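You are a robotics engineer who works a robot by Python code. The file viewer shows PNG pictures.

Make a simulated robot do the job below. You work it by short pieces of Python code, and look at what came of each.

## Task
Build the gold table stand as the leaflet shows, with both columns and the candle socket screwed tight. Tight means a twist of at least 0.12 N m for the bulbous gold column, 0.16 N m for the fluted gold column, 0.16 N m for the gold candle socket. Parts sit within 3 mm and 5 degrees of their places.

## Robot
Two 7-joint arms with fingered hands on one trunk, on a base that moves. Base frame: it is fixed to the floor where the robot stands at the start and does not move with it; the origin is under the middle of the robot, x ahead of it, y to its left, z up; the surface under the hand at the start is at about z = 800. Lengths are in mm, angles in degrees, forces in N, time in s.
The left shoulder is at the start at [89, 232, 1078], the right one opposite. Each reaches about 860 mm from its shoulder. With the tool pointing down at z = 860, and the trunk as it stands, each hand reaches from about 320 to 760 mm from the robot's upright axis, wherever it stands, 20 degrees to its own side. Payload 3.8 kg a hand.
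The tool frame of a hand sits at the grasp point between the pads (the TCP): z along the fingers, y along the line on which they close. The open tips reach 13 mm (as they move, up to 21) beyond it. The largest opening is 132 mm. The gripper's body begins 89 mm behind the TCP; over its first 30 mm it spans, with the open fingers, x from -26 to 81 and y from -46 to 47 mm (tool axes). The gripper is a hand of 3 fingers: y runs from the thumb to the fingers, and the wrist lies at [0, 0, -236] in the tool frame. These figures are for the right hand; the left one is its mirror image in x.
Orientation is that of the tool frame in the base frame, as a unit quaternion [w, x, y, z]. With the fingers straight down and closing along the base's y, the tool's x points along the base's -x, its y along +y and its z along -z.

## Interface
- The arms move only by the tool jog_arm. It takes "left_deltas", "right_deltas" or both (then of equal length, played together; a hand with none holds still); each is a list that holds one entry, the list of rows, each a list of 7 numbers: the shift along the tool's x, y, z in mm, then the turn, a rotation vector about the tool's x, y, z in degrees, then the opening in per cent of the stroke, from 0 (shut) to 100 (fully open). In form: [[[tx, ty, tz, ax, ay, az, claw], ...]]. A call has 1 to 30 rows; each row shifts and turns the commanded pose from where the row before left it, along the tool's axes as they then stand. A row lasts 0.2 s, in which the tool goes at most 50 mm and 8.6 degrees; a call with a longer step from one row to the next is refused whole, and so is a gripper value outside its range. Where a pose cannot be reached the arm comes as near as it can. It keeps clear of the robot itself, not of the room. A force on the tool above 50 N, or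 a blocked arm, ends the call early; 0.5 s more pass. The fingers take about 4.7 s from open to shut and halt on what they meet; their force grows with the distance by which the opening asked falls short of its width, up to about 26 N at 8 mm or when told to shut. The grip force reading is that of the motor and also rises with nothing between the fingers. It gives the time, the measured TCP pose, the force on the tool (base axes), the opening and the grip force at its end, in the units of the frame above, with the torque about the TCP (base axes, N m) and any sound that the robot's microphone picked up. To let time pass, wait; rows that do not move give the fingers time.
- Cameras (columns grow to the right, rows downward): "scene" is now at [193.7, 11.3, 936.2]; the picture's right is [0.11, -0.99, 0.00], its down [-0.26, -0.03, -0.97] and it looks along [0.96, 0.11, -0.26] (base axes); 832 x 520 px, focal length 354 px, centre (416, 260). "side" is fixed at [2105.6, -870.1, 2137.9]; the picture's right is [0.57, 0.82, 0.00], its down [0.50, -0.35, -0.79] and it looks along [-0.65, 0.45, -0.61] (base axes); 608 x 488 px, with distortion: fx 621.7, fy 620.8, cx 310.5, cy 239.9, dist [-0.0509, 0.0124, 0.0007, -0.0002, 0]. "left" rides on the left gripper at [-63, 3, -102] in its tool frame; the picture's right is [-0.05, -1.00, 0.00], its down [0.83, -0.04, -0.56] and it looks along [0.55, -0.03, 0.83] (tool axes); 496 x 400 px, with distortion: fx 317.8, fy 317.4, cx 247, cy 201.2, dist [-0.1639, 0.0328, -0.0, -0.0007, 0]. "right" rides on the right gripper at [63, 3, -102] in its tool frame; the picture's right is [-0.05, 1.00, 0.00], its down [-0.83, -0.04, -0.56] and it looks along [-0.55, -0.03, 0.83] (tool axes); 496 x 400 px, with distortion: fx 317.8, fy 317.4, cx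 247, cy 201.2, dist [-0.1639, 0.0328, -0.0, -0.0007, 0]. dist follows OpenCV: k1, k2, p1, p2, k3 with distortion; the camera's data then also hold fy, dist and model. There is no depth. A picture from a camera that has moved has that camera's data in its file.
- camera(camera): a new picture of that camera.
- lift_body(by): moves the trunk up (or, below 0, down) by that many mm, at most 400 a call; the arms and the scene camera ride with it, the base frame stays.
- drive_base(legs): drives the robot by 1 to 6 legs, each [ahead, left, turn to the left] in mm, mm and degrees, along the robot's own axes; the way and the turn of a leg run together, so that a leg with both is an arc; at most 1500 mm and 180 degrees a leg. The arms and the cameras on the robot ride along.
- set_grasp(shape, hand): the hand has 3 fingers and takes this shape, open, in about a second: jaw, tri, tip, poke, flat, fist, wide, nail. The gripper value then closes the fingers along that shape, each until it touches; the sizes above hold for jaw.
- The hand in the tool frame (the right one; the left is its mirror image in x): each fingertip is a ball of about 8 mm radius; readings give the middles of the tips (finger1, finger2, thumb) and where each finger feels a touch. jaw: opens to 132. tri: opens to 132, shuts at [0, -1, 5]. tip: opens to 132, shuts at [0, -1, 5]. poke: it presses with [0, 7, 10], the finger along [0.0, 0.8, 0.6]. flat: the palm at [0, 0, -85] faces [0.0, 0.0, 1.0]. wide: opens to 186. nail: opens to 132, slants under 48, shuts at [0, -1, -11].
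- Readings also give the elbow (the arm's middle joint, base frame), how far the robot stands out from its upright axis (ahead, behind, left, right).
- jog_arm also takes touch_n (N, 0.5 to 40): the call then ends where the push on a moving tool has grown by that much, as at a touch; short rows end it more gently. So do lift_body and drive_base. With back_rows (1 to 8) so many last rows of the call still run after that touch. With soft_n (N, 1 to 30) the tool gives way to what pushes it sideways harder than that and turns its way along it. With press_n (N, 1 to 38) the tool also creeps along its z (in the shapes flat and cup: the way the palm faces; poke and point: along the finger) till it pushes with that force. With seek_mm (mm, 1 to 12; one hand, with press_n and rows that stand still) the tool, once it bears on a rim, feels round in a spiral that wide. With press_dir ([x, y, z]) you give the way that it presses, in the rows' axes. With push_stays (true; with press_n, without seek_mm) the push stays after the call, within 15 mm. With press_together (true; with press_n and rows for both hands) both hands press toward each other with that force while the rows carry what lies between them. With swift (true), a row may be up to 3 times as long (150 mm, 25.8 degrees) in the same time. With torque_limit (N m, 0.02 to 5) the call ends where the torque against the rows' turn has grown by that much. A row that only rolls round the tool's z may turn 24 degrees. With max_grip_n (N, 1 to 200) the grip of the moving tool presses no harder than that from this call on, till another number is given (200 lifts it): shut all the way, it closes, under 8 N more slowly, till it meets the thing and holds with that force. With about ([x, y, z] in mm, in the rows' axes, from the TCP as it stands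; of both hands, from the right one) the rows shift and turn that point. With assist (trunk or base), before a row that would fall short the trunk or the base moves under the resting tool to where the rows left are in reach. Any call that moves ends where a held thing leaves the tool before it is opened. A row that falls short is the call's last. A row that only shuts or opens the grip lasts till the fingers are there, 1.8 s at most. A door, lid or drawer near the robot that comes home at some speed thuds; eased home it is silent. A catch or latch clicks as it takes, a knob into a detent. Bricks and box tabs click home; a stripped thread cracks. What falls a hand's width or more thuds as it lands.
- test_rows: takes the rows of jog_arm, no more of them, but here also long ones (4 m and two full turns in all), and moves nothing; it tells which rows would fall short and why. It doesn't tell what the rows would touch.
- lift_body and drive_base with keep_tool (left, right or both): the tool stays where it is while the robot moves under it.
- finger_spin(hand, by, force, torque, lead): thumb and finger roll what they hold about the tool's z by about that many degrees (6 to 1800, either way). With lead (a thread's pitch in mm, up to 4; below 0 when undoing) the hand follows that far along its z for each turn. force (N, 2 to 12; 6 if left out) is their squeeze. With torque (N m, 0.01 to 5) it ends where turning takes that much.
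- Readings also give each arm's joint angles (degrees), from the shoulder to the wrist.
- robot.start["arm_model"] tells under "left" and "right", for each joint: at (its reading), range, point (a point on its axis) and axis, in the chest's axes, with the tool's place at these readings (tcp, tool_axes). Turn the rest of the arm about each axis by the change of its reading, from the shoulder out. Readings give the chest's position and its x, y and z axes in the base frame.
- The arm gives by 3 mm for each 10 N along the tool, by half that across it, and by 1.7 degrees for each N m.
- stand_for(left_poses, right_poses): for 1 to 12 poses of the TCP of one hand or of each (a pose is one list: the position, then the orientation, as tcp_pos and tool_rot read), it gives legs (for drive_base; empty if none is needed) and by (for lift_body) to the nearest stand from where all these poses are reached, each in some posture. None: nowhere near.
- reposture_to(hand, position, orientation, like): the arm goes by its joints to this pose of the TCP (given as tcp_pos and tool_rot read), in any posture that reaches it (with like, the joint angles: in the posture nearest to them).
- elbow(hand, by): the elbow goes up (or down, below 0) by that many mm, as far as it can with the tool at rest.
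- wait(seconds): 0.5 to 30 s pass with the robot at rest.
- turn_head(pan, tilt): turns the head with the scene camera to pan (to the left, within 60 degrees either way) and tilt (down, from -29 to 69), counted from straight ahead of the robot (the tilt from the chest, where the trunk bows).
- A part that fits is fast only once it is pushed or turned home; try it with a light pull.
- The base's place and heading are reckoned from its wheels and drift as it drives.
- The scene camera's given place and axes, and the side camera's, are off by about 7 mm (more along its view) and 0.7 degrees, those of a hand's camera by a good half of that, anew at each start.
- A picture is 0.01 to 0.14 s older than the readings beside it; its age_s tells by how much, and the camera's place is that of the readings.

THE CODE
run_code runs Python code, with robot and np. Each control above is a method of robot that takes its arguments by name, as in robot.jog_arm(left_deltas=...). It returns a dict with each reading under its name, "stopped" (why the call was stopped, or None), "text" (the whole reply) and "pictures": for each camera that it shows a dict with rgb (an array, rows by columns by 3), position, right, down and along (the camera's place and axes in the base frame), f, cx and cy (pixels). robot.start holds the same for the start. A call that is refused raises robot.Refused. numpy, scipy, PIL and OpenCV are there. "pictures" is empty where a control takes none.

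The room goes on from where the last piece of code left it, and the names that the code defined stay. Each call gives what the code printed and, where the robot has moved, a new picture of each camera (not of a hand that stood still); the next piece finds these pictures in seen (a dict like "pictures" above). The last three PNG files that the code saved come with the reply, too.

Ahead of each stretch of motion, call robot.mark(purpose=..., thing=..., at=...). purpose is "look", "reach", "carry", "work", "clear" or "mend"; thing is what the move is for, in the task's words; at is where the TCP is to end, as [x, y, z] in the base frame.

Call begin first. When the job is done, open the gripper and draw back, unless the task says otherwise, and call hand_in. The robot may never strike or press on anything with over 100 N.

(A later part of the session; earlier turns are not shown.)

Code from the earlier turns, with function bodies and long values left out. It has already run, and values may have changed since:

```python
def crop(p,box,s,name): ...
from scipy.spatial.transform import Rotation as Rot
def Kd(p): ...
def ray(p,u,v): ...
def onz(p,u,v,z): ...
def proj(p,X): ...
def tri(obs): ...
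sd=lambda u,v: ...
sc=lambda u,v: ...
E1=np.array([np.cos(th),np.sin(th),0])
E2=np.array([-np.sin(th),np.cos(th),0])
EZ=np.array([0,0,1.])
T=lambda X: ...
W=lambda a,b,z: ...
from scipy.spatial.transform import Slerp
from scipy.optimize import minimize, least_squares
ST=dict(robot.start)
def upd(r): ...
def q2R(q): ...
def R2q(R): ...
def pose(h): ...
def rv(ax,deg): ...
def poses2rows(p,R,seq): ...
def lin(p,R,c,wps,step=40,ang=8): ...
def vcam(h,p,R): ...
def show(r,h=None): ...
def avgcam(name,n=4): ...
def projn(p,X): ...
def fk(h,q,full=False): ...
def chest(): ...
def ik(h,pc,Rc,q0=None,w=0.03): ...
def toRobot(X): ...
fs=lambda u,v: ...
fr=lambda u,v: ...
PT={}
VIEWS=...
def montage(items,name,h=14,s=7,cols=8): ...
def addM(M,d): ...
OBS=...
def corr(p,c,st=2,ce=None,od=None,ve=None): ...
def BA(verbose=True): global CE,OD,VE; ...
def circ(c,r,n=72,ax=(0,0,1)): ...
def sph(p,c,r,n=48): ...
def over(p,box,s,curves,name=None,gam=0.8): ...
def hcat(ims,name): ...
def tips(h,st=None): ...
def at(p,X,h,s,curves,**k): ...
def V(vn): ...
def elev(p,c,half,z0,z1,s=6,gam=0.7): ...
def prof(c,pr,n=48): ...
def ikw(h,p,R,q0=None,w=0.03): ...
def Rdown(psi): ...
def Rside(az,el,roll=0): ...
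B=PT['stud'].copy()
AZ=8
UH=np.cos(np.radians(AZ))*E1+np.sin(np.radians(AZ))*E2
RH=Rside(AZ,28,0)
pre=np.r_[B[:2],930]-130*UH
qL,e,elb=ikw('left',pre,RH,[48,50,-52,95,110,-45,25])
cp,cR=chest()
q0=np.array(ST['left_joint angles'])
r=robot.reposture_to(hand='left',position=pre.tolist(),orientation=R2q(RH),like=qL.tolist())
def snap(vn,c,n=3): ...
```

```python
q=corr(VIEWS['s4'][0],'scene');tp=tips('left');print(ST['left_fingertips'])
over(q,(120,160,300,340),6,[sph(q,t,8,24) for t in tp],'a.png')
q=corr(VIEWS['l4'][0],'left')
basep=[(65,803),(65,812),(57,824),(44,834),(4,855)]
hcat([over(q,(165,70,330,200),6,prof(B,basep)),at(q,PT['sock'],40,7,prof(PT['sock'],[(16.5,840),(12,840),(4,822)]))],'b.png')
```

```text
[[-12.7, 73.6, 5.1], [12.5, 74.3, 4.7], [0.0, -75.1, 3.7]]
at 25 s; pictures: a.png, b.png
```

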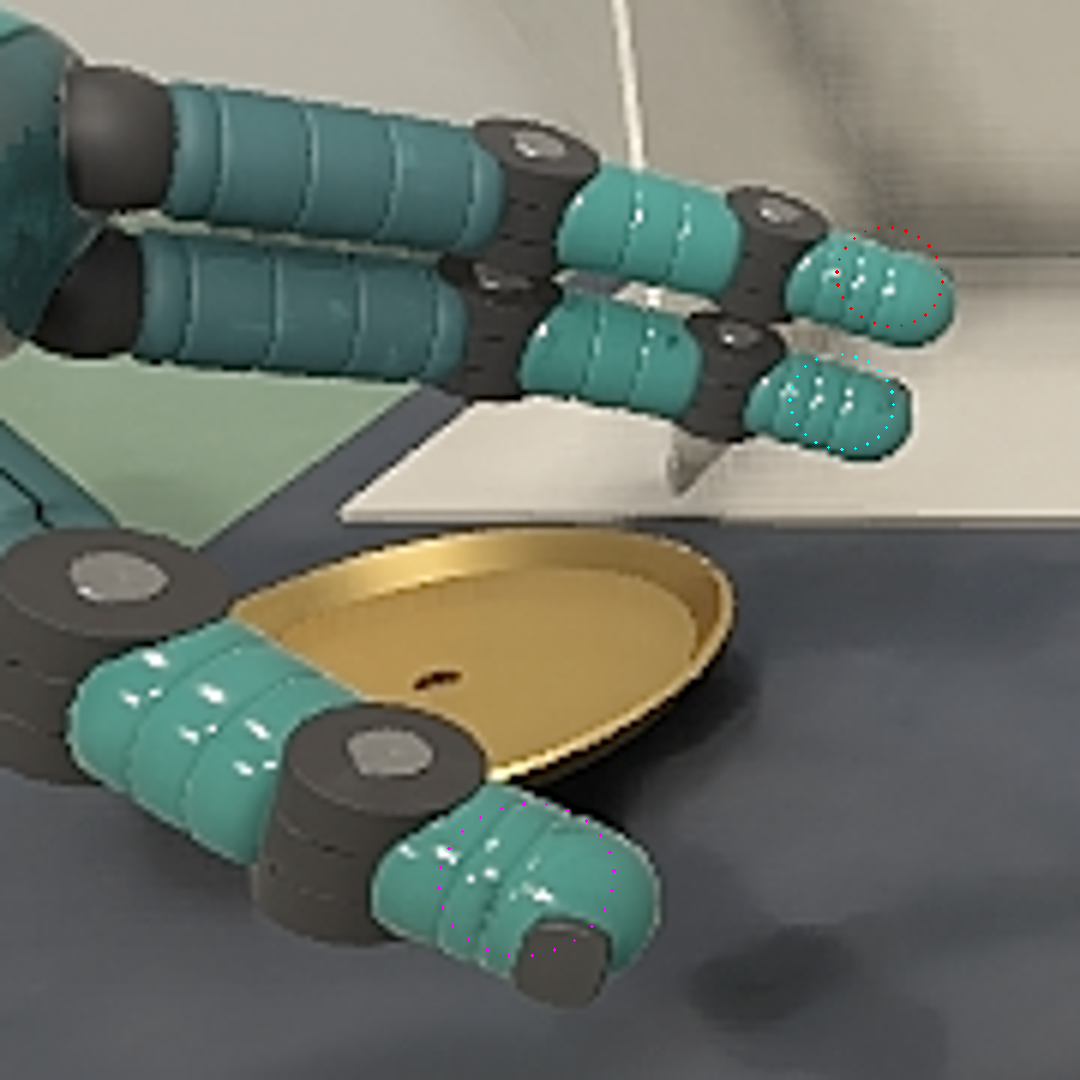

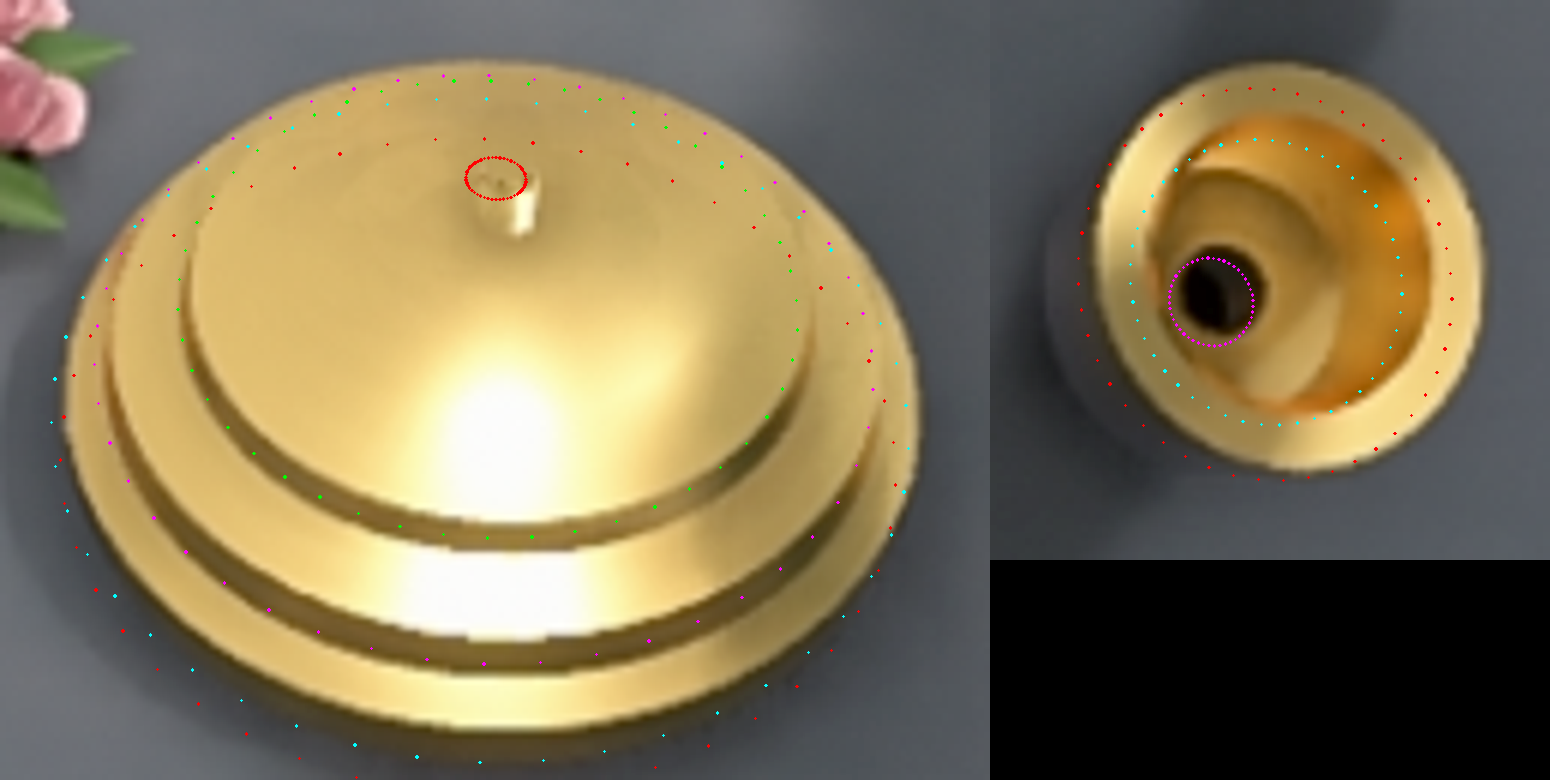

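```python
uv=np.round(projn(q,PT['sock'])-40)
OBS+=[('l4','stud',165+508/6,70+173/6),('l4','sock',uv[0]+298/7,uv[1]+265/7)]
CL={'left':100.,'right':100.}
def resample(seq,p,R,c,n):
    P=np.array([p]+[s[0] for s in seq]);C=np.array([c]+[s[2] for s in seq]);Rs=Rot.from_matrix(np.array([R]+[s[1] for s in seq]))
    t0=np.linspace(0,1,len(P));t=np.linspace(0,1,n+1)[1:];sl=Slerp(t0,Rs)(t).as_matrix()
    return [(np.array([np.interp(x,t0,P[:,k]) for k in range(3)]),sl[i],np.interp(x,t0,C)) for i,x in enumerate(t)]
def go(left=None,right=None,test=False,step=40,ang=8,**kw):
    seqs={h:lin(*pose(h),CL[h],w,step,ang) for h,w in(('left',left),('right',right)) if w}
    n=max(len(s) for s in seqs.values())
    args={h+'_deltas':[poses2rows(*pose(h),s if len(s)==n else resample(s,*pose(h),CL[h],n))] for h,s in seqs.items()}
    if test: print(n,robot.test_rows(**args)['text']);return
    r=robot.jog_arm(**args,**kw)
    for h,s in seqs.items(): CL[h]=s[-1][2]
    show(r,list(seqs)[0] if len(seqs)==1 else None);extra(r);return r
SK=('clock','left_','right_','trunk','robot x','stands','chest','head','left joints','right joints')
def extra(r):
    for l in r['text'].split('\n'):
        if not l.startswith(SK) or 'touch' in l or 'mean' in l: print('   >',l)
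RH=Rside(AZ,28,8.5)
pl=np.r_[B[:2],864]-48*UH;pr=np.r_[PT['bulbtop'][:2],955]
wl=[(np.r_[B[:2],890]-65*UH,RH,58),(pl,RH,50)];wr=[(pr,Rdown(-105),55)]
go(wl,wr,test=True)
robot.mark(purpose='reach',thing='bulbous gold column',at=pr.tolist())
go(wl,wr)
snap('l5','left');snap('r5','right');snap('s5','scene');ST5=dict(ST);print(ST['left_fingertips'],ST['right_fingertips'])
```

```text
14 every row is in reach
left fingertips at the last pose, as now bent (base frame): [[890.0, 55.0, 883.0], [878.0, 56.0, 862.0], [910.0, -90.0, 853.0]]
right fingertips at the last pose, as now bent (base frame): [[1279.0, -80.0, 949.0], [1257.0, -89.0, 949.0], [1214.0, 55.0, 950.0]]
t 27.9 stopped: None
  left [894.1, -17.3, 865.1] [0.505, -0.042, 0.856, 0.102] F [0.0, 0.1, -0.1] M [0.02, 0.0, 0.01] w 64.4 g 0.1 q [43.7, 51.2, -49.0, 94.1, 114.9, -42.0, 15.1] elb [532.5, -316.4, 1024.0]
  right [1241.5, -14.6, 954.7] [0.002, 0.982, 0.187, 0.0] F [0.2, -0.1, 0.4] M [0.0, -0.01, -0.01] w 73.8 g 7.0 q [74.3, 75.4, -63.1, 109.5, 92.0, -87.3, -144.4] elb [1480.1, -197.7, 1205.2]
[[-12.4, 39.8, 4.1], [11.4, 40.3, 4.6], [0.4, -41.0, 4.1]] [[12.3, 43.0, 4.5], [-11.6, 43.3, 4.7], [0.0, -45.9, 3.8]]
at 28 s; pictures: scene, right, left, side
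```

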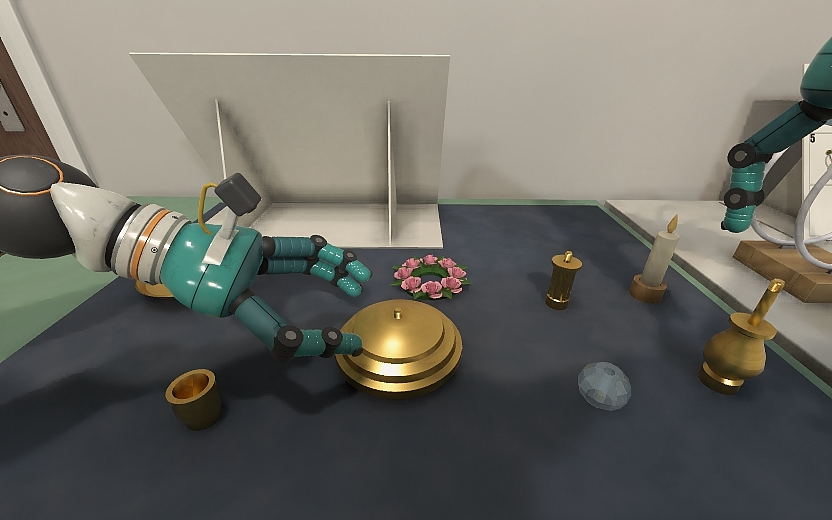

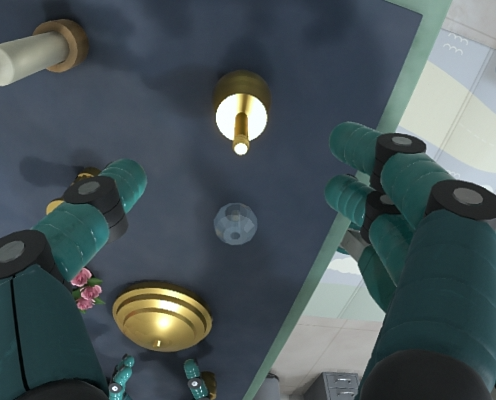

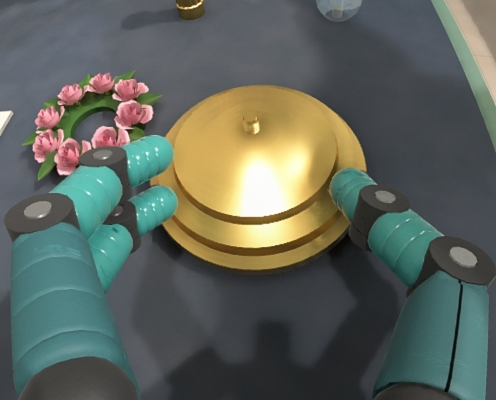

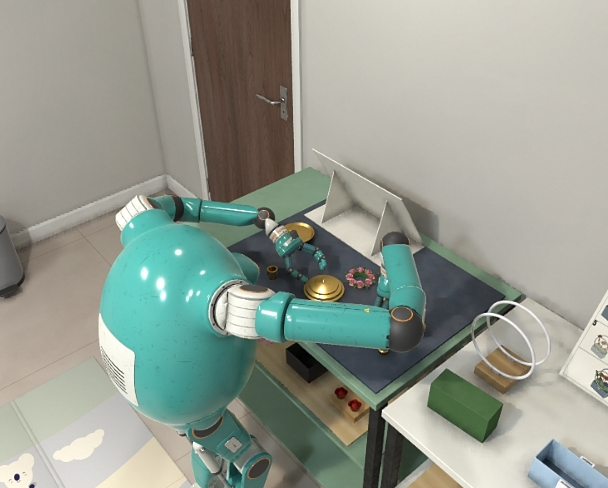

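```python
PT['collar']=np.r_[PT['bulbtop'][:2],873];PT['mfr']=onz(corr(VIEWS['r5'][0],'right'),422,14,803)
def mont(pairs,name='a.png',h=14,s=7):
    return montage([((vn,n),VIEWS[vn][0],projn(corr(VIEWS[vn][0],VIEWS[vn][1],VIEWS[vn][2]),PT[n])) for vn,n in pairs],name,h,s)
MA=mont([('r5','bulbtop'),('r5','stud'),('l5','stud'),('l4','lbr'),('s5','stud'),('s5','bulbtop'),('s5','fluttop'),('s5','flame'),('s5','lbr'),('s5','ltl'),('s5','ltr'),('s5','mbr'),('r3','collar'),('l4','stud')])
MB=mont([('r5','collar'),('r5','ball'),('l4','ball'),('s5','ball'),('r3','ball'),('s5','collar'),('s5','sock'),('s3','sock')],'b.png',33,3)
```

```text
at 28 s; pictures: a.png, b.png
```

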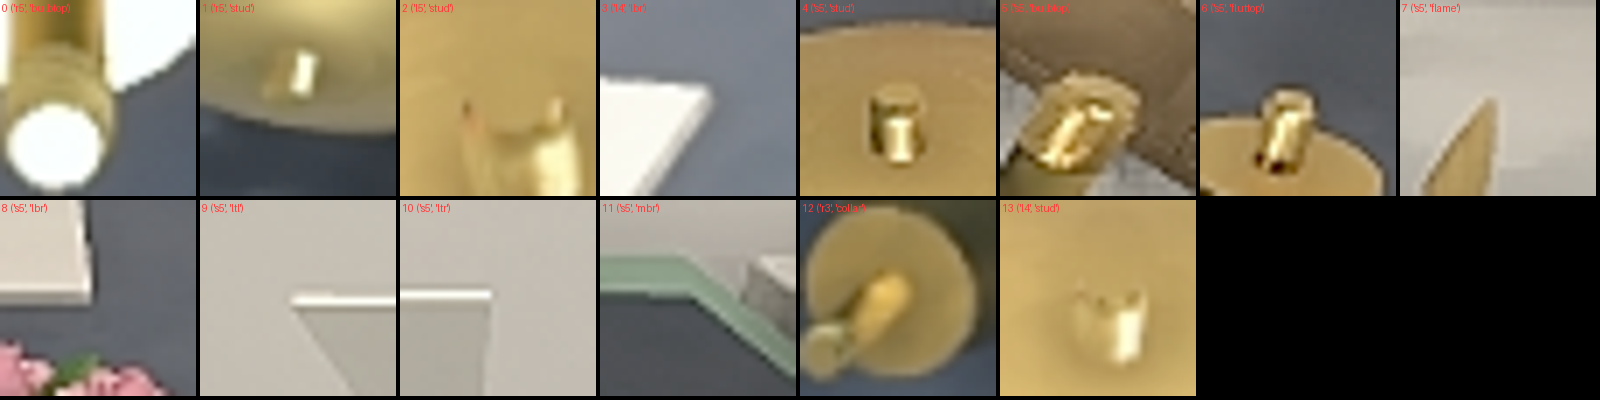

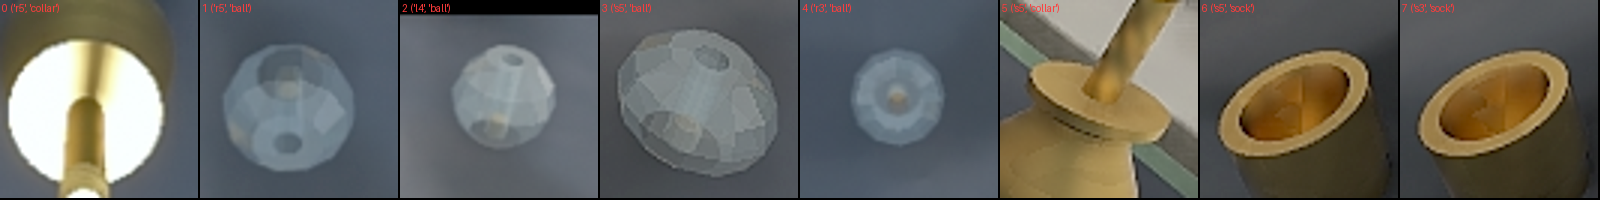

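```python
addM(MA,{0:(56,146),1:(287,96),2:(513,100),3:(708,88),4:(897,95),5:(1099,93),6:(1291,99),7:(1494,96),8:(91,291),9:(291,300),10:(491,295),11:(693,293),12:(891,291)})
addM(MB,{0:(86,114),1:(289,108),2:(504,97),3:(697,103),4:(898,97),5:(1099,96),6:(1295,103)})
PT['balltop']=PT['ball']+[0,0,18]
for i,(x,y) in {1:(288,143),2:(512,60),3:(711,58)}.items():
    (vn,n),u0,v0,s=MB[i];OBS.append((vn,'balltop',u0+x/s,v0+y/s))
BA()
```

```text
big ('r1', 'stud') [0.9 0.2]
  big ('l1', 'fluttop') [ 1.1 -0.1]
cost 64.59690126587591 332
scene [0.55, -3.35, -11.24, 0.18, 0.44, -0.15] [0.71, 1.37, 1.11, 0.05, 0.09, 0.06]
left [-2.05, 0.12, -5.09, 0.21, -0.18, 0.19] [0.46, 0.57, 1.85, 0.08, 0.07, 0.09]
right [3.52, 3.39, -1.16, -0.51, 0.31, 0.01] [0.68, 1.09, 1.61, 0.09, 0.1, 0.09]
{0: array([1.1, 1.7, 0.2]), 1: array([ 2.3, -0. , -0.1]), 2: array([0., 0., 0.])}
ball [1122.9  -48.1  824.4] [1111.1 -169.1  824.4] [0.5 0.5 1.5]
balltop [1122.6  -47.7  841.3] [1110.8 -168.7  841.3] [0.5 0.5 1.5]
bulbtop [1239.7  -15.7  919.6] [1230.8 -149.5  919.6] [0.6 0.5 1.5]
collar [1239.9  -15.6  876.9] [1231.  -149.4  876.9] [0.6 0.5 1.5]
dish [654.8  80.6 824.1] [659.7   9.4 824.1] [0.8 0.5 1.4]
flame [1236.1  125.3  918.7] [1242.4   -8.9  918.7] [0.7 0.8 1.5]
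fluttop [1118.3   92.2  879.4] [1121.7  -29.1  879.4] [0.6 0.6 1.5]
lbl [555.6 176.6 810. ] [571.5 115.6 810. ] [0.9 0.6 1.4]
lbr [974.  219.2 810.3] [992.  112.8 810.3] [0.7 0.6 1.4]
ltl [ 551.2  218.2 1072. ] [ 571.5  157.4 1072. ] [0.9 0.6 1.6]
ltr [ 969.8  261.6 1072. ] [ 992.4  155.3 1072. ] [0.6 0.6 1.6]
mbl [506.5 370.7 806.5] [543.6 313.8 806.5] [1.1 0.8 1.4]
mbr [1282.2  451.3  806.5] [1323.4  310.2  806.5] [1.3 1.9 1.5]
mfl [ 566.5 -205.1  806.4] [ 541.1 -265.1  806.4] [0.8 0.7 1.4]
sock [ 786.9 -102.5  843.3] [ 771.2 -186.9  843.3] [0.6 0.4 1.5]
stud [937.5  -6.9 858.1] [ 931.3 -108.1  858.1] [0.5 0.4 1.5]
at 28 s; pictures: none, as the robot has not moved
```

```python
B=PT['stud'].copy()
pl=np.r_[B[:2],852]-39*UH
robot.mark(purpose='work',thing='gold foot of the table stand',at=(pl-[0,0,5]).tolist())
go(left=[(pl,RH,50,10)])
R=pose('left')[1]
r=robot.jog_arm(left_deltas=[[[0,0,0,0,0,0,50]]*8],press_n=12,press_dir=(R.T@-EZ).tolist(),push_stays=True);show(r,'left');extra(r);print(r['left_fingertips'],tips('left')-[B[0],B[1],0])
Rg=Rdown(-105);pg=np.r_[PT['collar'][:2],846.5]-Rg@[0.2,0.4,0]
robot.mark(purpose='reach',thing='bulbous gold column',at=pg.tolist())
go(right=[(pg+[0,0,40],Rg,48,35),(pg,Rg,40,20)]);print(ST['right_fingertips'])
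snap('r6','right');snap('s6','scene')
q=corr(VIEWS['s6'][0],'scene');at(q,pg,70,6,[sph(q,t,8,24) for t in tips('right')],name='a.png')
```

```text
t 28.8 stopped: None
  left [900.5, -15.8, 850.8] [0.504, -0.042, 0.857, 0.101] F [0.5, 0.2, 0.2] M [0.0, -0.03, 0.02] w 65.6 g 0.0 q [43.2, 49.4, -49.4, 92.4, 114.3, -41.8, 13.8] elb [538.8, -318.6, 1011.8]
t 30.8 stopped: None
  left [899.3, -17.1, 845.4] [0.507, -0.041, 0.854, 0.107] F [-1.8, -2.8, 12.0] M [0.2, 0.03, 0.07] w 66.1 g 0.0 q [42.3, 48.5, -48.9, 91.4, 114.5, -41.7, 11.9] elb [543.5, -316.6, 1008.9]
   > left_mean force: [-1.62, -2.03, 9.78]
   > left_touch: [-, [15.3, 42.0, 14.5], [5.4, -41.6, 8.7]]
   > right_mean force: [0.2, 0.14, 0.11]
[[-12.3, 40.3, 5.3], [12.9, 40.7, 4.4], [-0.1, -41.6, 3.7]] [[-34.9  29.8 859.4]
 [-47.9  30.9 837.8]
 [-27.6 -49.9 837.9]]
t 32.6 stopped: None
  right [1240.0, -14.0, 847.1] [-0.004, 0.983, 0.185, 0.001] F [0.0, -1.0, 0.4] M [0.01, 0.0, 0.03] w 52.5 g 0.1 q [64.6, 69.7, -67.6, 106.3, 80.7, -77.5, -143.9] elb [1469.3, -196.3, 1154.0]
   > left_touch: [-, [15.9, 42.5, 13.8], [4.9, -42.3, 9.0]]
[[12.1, 33.8, 5.0], [-12.6, 34.1, 5.1], [-0.2, -34.0, 3.6]]
at 33 s; pictures: scene, right, left, side, a.png
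```

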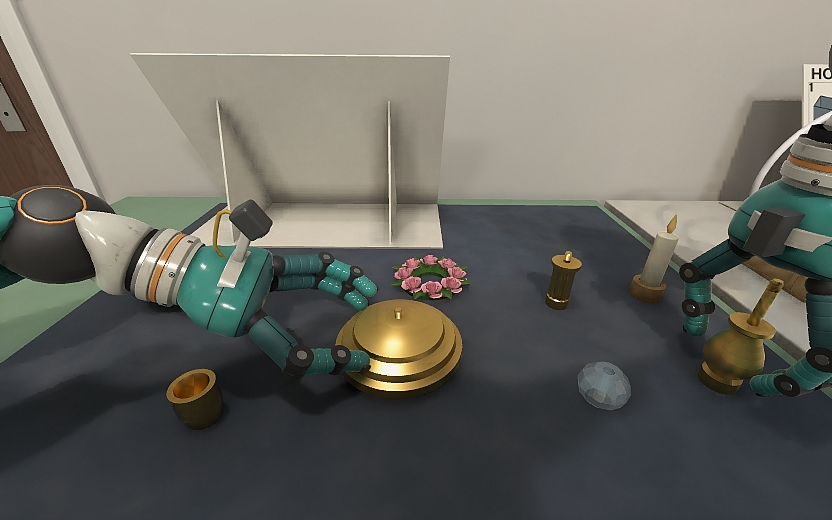

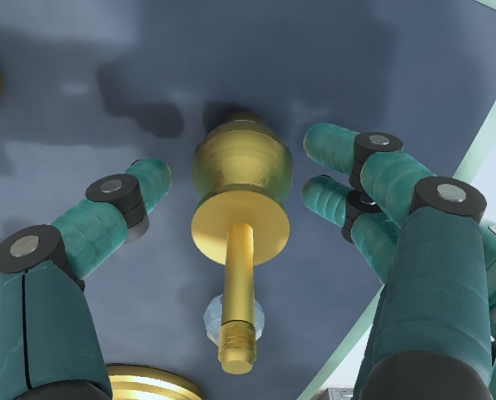

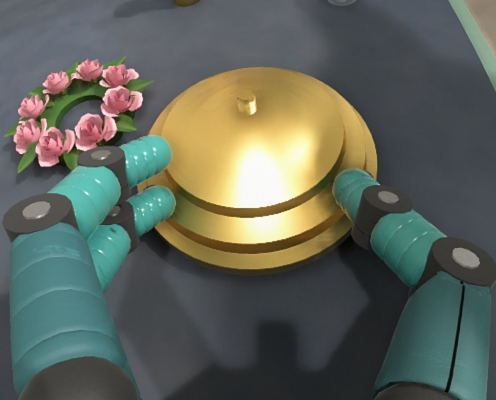

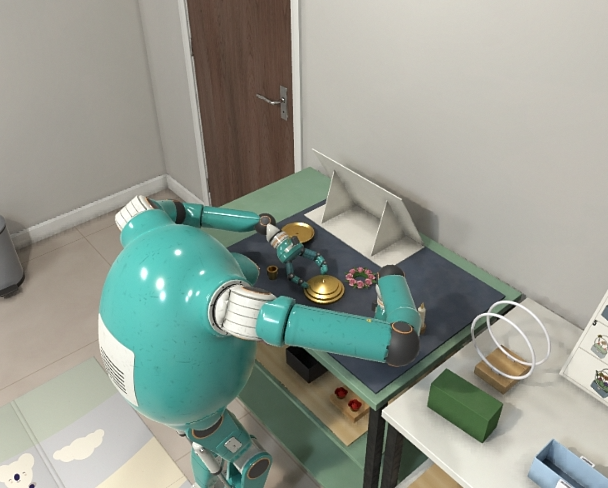

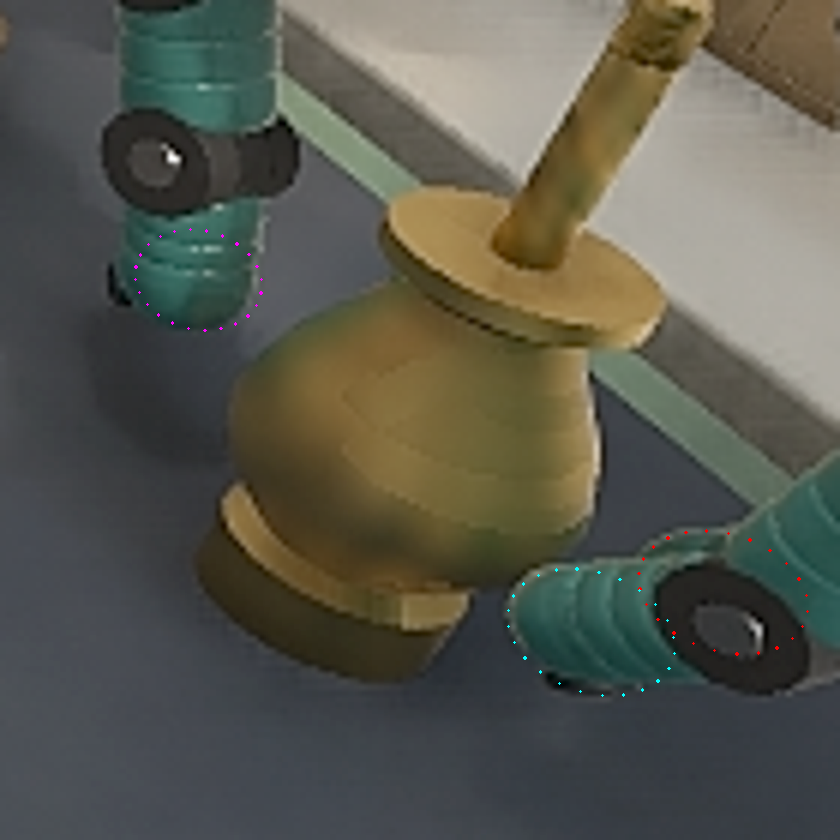

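```python
from scipy.ndimage import map_coordinates, gaussian_filter
def fitcirc(p,c,r,span=1.5,arc=None,fixr=False,n=90,it=3,ax=(0,0,1)):
    im=p['rgb'].astype(float);c=np.array(c,float);ax=np.array(ax,float)/np.linalg.norm(ax)
    u=c-p['position'];u-=ax*(u@ax);u/=np.linalg.norm(u);v=np.cross(ax,u)   # angle 0 = far side from camera
    t=np.linspace(-180,180,n,endpoint=False)
    if arc: t=t[np.any([(t>=a)&(t<=b) for a,b in arc],0)]
    d=np.cos(np.radians(t))[:,None]*u+np.sin(np.radians(t))[:,None]*v
    for k in range(it):
        s=np.linspace(-span,span,41);X=c+(r+s)[None,:,None]*d[:,None,:];uv=projn(p,X)-.5
        I=np.stack([map_coordinates(gaussian_filter(im[...,ch],.6),[uv[...,1],uv[...,0]],order=3,mode='nearest') for ch in range(3)],-1)
        G=np.linalg.norm(np.gradient(I,axis=1),axis=2);j=G.argmax(1);ok=(j>0)&(j<40);Pn=X[np.arange(len(t)),j][ok]
        f=lambda x:np.linalg.norm(Pn-(c+x[0]*u+x[1]*v),axis=1)-(r+(0 if fixr else x[2]))
        so=least_squares(f,np.zeros(3),loss='cauchy',f_scale=.15);c=c+so.x[0]*u+so.x[1]*v;r=r+(0 if fixr else so.x[2]);span=max(span*.6,.8)
    return c,r,np.median(np.abs(so.fun)),Pn
q=corr(VIEWS['r6'][0],'right')
c,rr,e,Pn=fitcirc(q,onz(q,240.5,228.5,876.9),15.3);c2,r2,e2,Pn2=fitcirc(q,onz(q,237,368,919.6),3.6,span=.8)
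p,R=pose('right');print(c,rr,e,R.T@(c-p));print(c2,r2,e2,R.T@(c2-p))
over(q,(170,90,310,390),4,[Pn,Pn2]+prof(PT['collar'],[(15.3,876.9),(3.6,919.6)]),'a.png')
```

```text
[1239.3  -17.6  876.9] 15.157012499348046 0.03887649409375804 [ -1.9   2.9 -29.8]
[1238.4  -18.   919.6] 3.119695257347933 0.04268195907444694 [ -2.7   2.6 -72.5]
at 33 s; pictures: a.png
```

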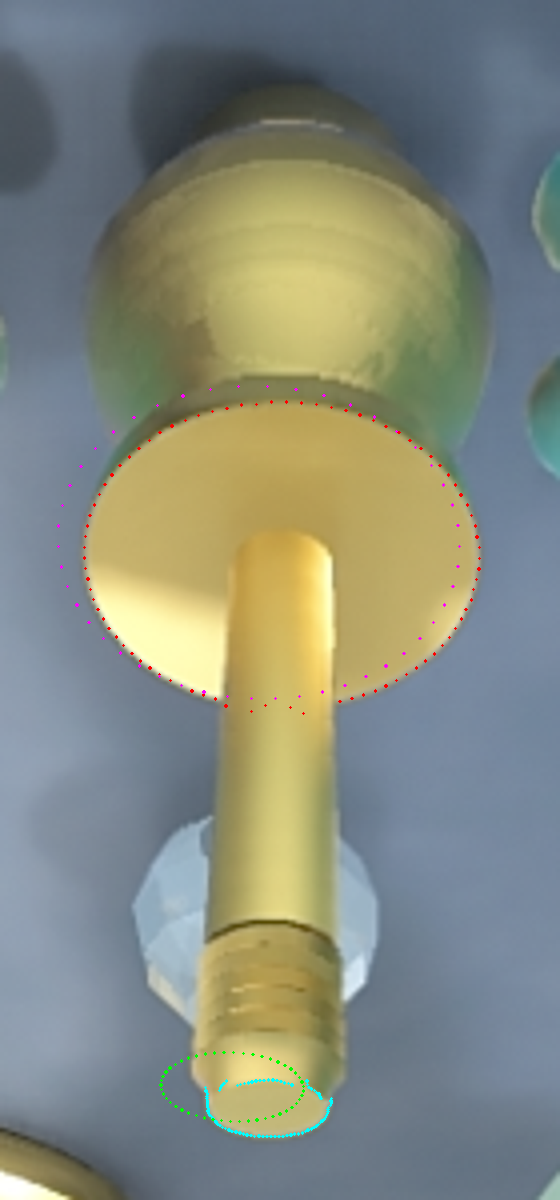

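```python
def jog(h,rows,**kw):
    r=robot.jog_arm(**{h+'_deltas':[[[float(x) for x in w] for w in rows]]},**kw);CL[h]=rows[-1][6];show(r,h);extra(r);return r
r=jog('right',[[-1,2,0,0,0,0,36],[0,0,0,0,0,0,0],[0,0,0,0,0,0,0]]);print(r['right_fingertips'])
q=snap('r7','right');del VIEWS['r7']
c,rr,e,Pn=fitcirc(q,c,15.15,span=3)
p,R=pose('right');print(c,rr,e,R.T@(c-p))
c2,r2,e2,Pn2=fitcirc(q,c2,3.1,span=1.2,arc=[(-80,80)],fixr=True);print(c2,r2,e2,R.T@(c2-p))
over(q,(120,90,360,390),4,[Pn,Pn2]+[sph(q,t,8,24) for t in tips('right')],'a.png')
```

```text
t 34.9 stopped: None
  right [1238.6, -15.8, 848.0] [-0.005, 0.983, 0.185, 0.001] F [-0.2, 1.7, 1.5] M [0.04, -0.02, 0.0] w 33.9 g 24.2 q [64.5, 69.7, -67.6, 106.7, 80.4, -77.4, -143.4] elb [1469.3, -196.3, 1154.0]
   > left_mean force: [-1.95, -2.85, 11.28]
   > left_touch: [-, [16.1, 42.0, 14.1], [5.4, -41.6, 9.8]]
   > right_mean force: [0.17, 1.12, 0.4]
   > right_touch: [[9.1, 20.3, 6.3], [-9.0, 18.7, 5.9], [0.0, -19.4, 5.7]]
[[12.0, 25.4, 5.2], [-11.8, 23.9, 4.7], [0.1, -25.0, 3.9]]
[1239.1  -18.2  876.9] 15.37560589133941 0.00465914688936131 [ -0.3   2.1 -28.9]
[1236.7  -18.9  919.6] 3.1 0.03858857403377902 [ -2.6   1.5 -71.6]
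at 35 s; pictures: scene, right, side, a.png
```

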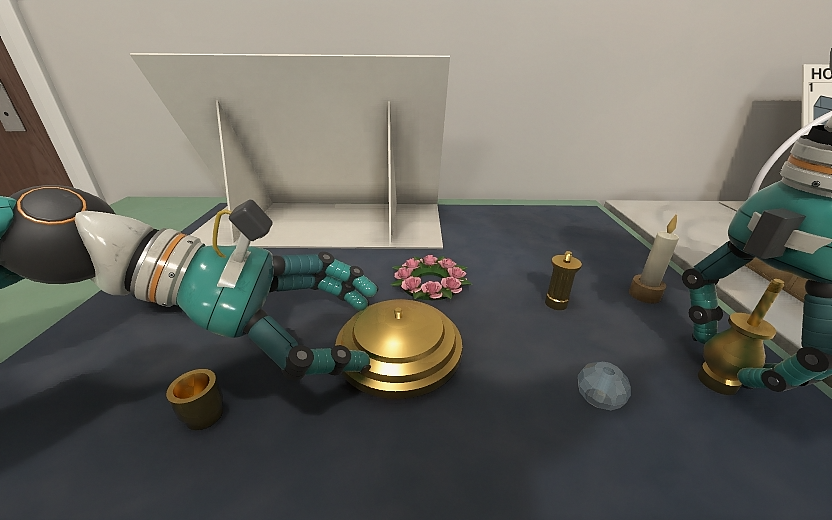

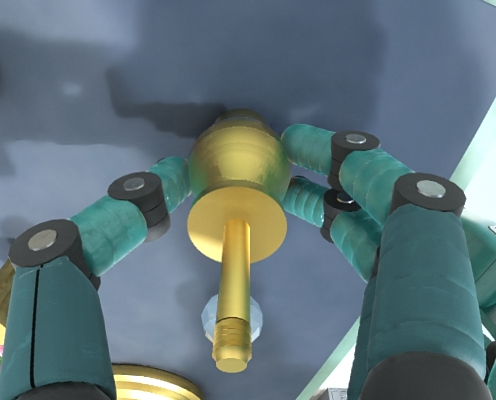

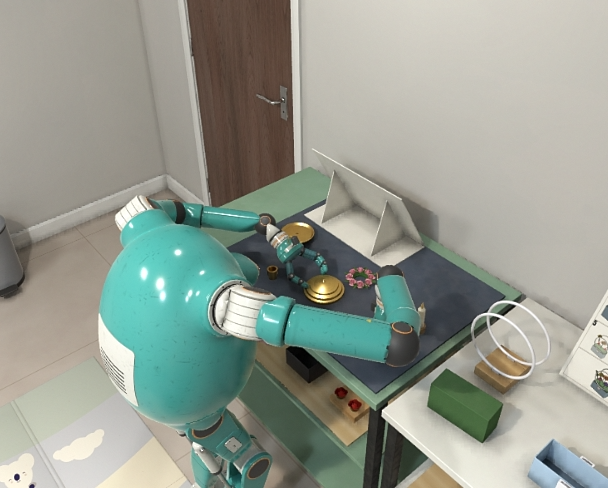

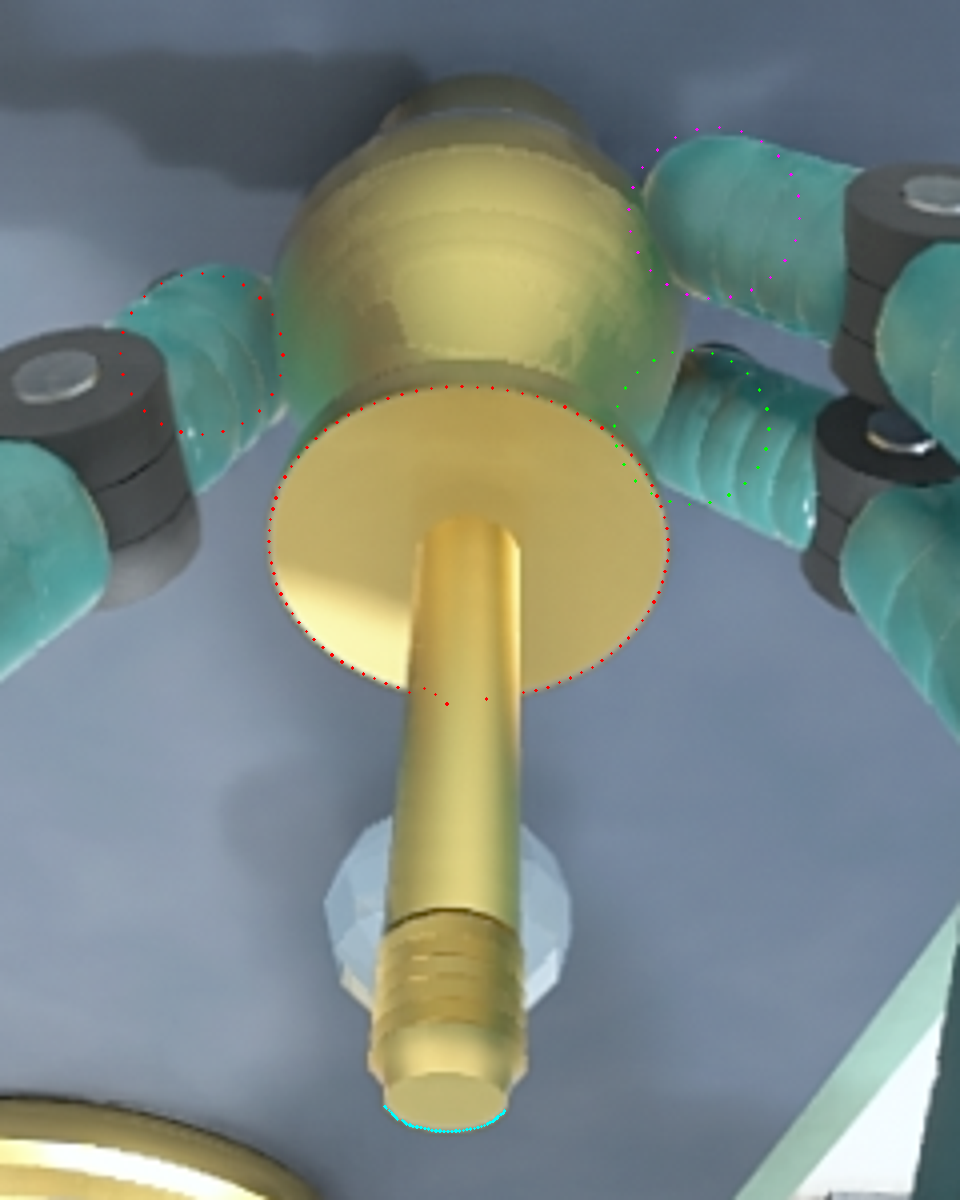

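```python
p,R=pose('right');AX=np.array([0.3,1.5,0]);Rg=Rdown(-140)
ph=np.r_[B[:2],908]-Rg@AX
w=[(p+[0,0,16],R,0,8),(p+[-8,0,62],R,0,25),(ph+E1*35+[0,0,22],Rg,0,42),(ph+[0,0,10],Rg,0,20),(ph,Rg,0,10)]
go(right=w,test=True)
robot.mark(purpose='carry',thing='bulbous gold column',at=ph.tolist())
r=go(right=w);print(r['right_fingertips'])
QR=corr(avgcam('right',3),'right');QL=corr(avgcam('left',3),'left');QS=corr(avgcam('scene',3),'scene')
p,R=pose('right');foot=p+R@(AX+[0,0,41.6])
hcat([at(QS,B+[0,0,10],35,10,[circ(foot,15),circ(B,4,16)]),at(QL,B+[0,0,10],70,5,[circ(foot,15),circ(B,4,16)])],'a.png')
```

```text
14 every row is in reach
right fingertips at the last pose, as now bent (base frame): [[964.0, -11.0, 900.0], [950.0, -31.0, 901.0], [916.0, 6.0, 901.0]]
t 38.2 stopped: None
  right [935.8, -9.0, 905.2] [0.002, 0.882, 0.471, -0.001] F [-0.4, 0.0, -1.3] M [-0.02, 0.01, -0.01] w 32.0 g 25.8 q [87.8, 25.5, -71.4, 80.1, 82.9, -88.9, -158.3] elb [1220.1, -98.8, 1152.5]
   > left_touch: [-, [15.6, 43.1, 14.9], [5.2, -40.7, 8.7]]
   > right_touch: [[8.4, 18.9, 7.6], [-8.8, 18.4, 8.1], [0.2, -18.0, 5.3]]
[[11.7, 22.9, 4.4], [-12.0, 22.6, 3.9], [0.1, -22.3, 3.2]]
at 38 s; pictures: scene, right, side, a.png
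```

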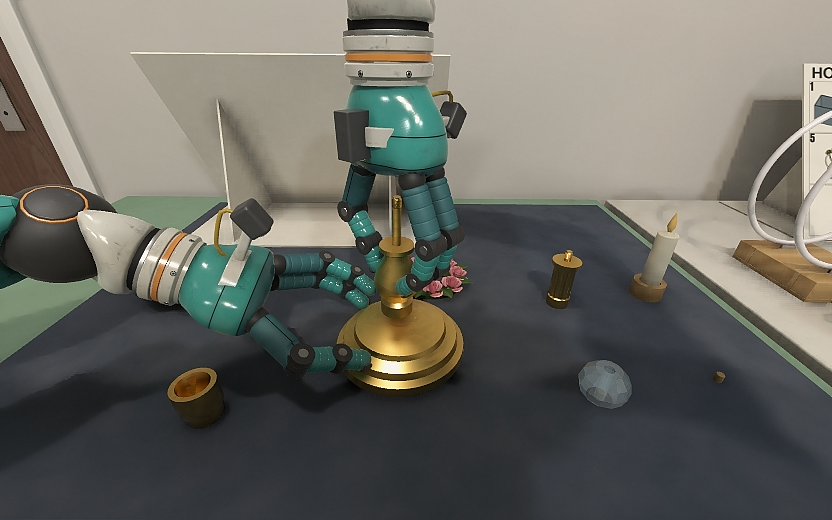

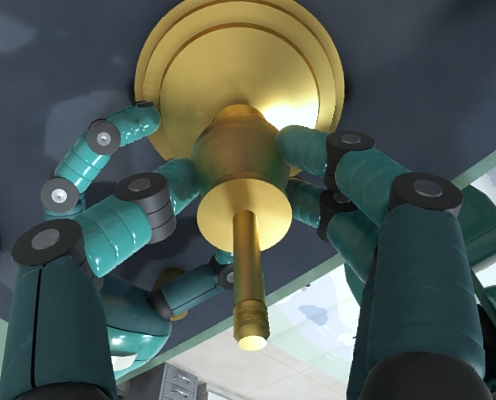

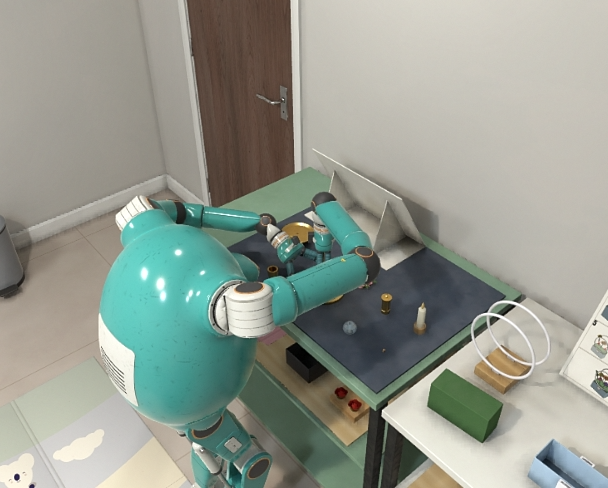

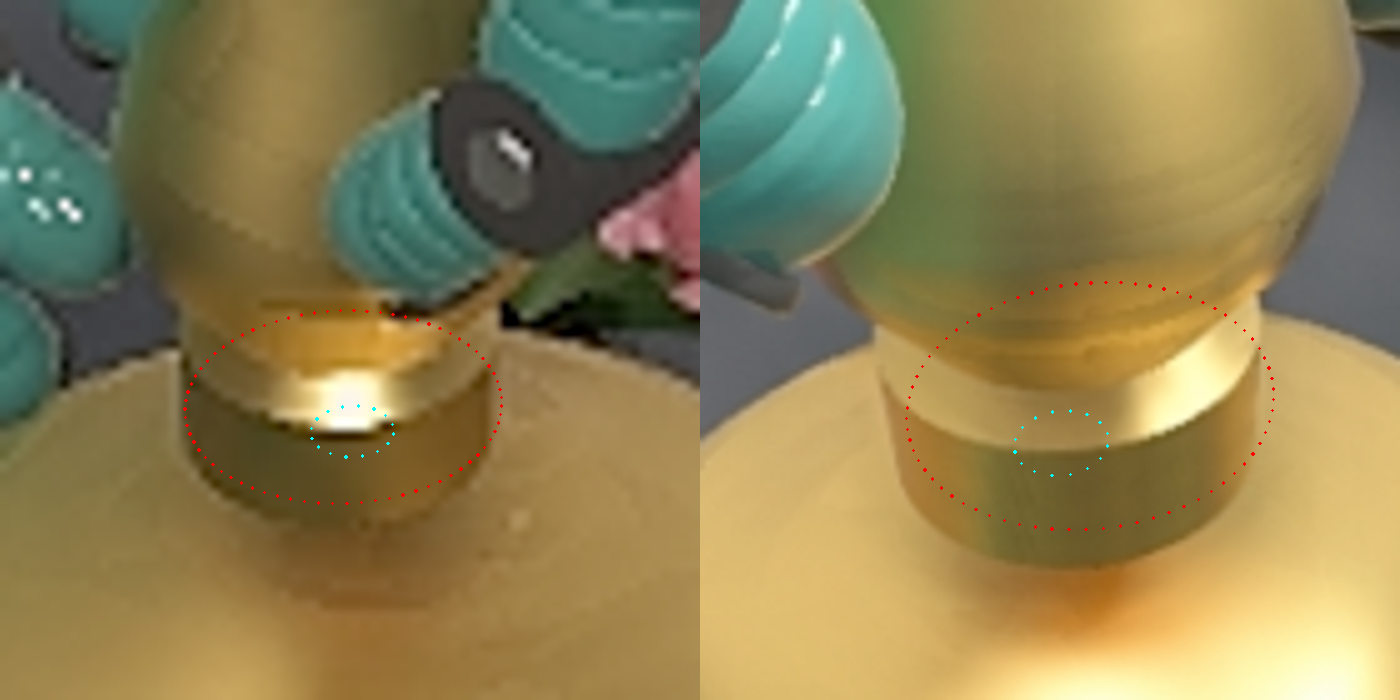

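```python
for nm,q,arc in(('L',QL,[(-180,-100),(100,180)]),('S',QS,[(-180,-90),(90,180)]),('R',QR,[(-180,-90),(90,180)])):
    for r0,z in((44.5,838),(57,828)):
        c,rr,e,Pn=fitcirc(q,np.r_[B[:2],z],r0,span=2,arc=arc);print(nm,c,round(rr,2),round(e,2))
c,rr,e,Pn=fitcirc(QR,onz(QR,244.5,216,931),15.2,span=2);print(c,rr,e)
cc=QR['position']+(c-QR['position'])*15.157/rr;print('collar',cc,R.T@(cc-p))
o,d=ray(QR,252.5,343.5)
bb=d@(o-cc);t=-bb-np.sqrt(bb*bb-(np.sum((o-cc)**2)-42.7**2));top=o+t*d;print('top',top,R.T@(top-p))
print('tri top',tri([(QR,252.5,343.5),(QS,397.5,196)]),tri([(QR,*projn(QR,cc)),(QS,396.7,243.3)]))
cv=[circ(cc,15.157),circ(top,3.1,16)]+prof(B,[(44.5,838),(57,828),(65,815.5)])
hcat([over(QS,(330,185,470,395),6,cv),over(QR,(130,0,350,370),3.4,cv)],'a.png');over(QL,(100,0,400,280),4,cv,'b.png')
```

```text
L [938.5  -5.1 838. ] 43.92 0.04
L [934.1  -6.4 828. ] 55.38 0.04
S [937.   -3.1 838. ] 46.06 0.14
S [935.4  -2.1 828. ] 59.41 0.17
R [939.3  -8.  838. ] 44.04 0.04
R [939.1  -8.2 828. ] 56.22 0.04
[939.4 -12.4 931. ] 14.858305965617577 0.11374562383313247
collar [938.6 -13.4 929.4] [ -2.2   4.9 -24.2]
top [939.3 -15.2 972.1] [ -3.4   6.6 -66.9]
tri top (array([940.4, -13.1, 973.9]), array([0.5, 0.5])) (array([939. , -12.1, 931.7]), array([0.6, 0.6]))
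at 38 s; pictures: a.png, b.png
```

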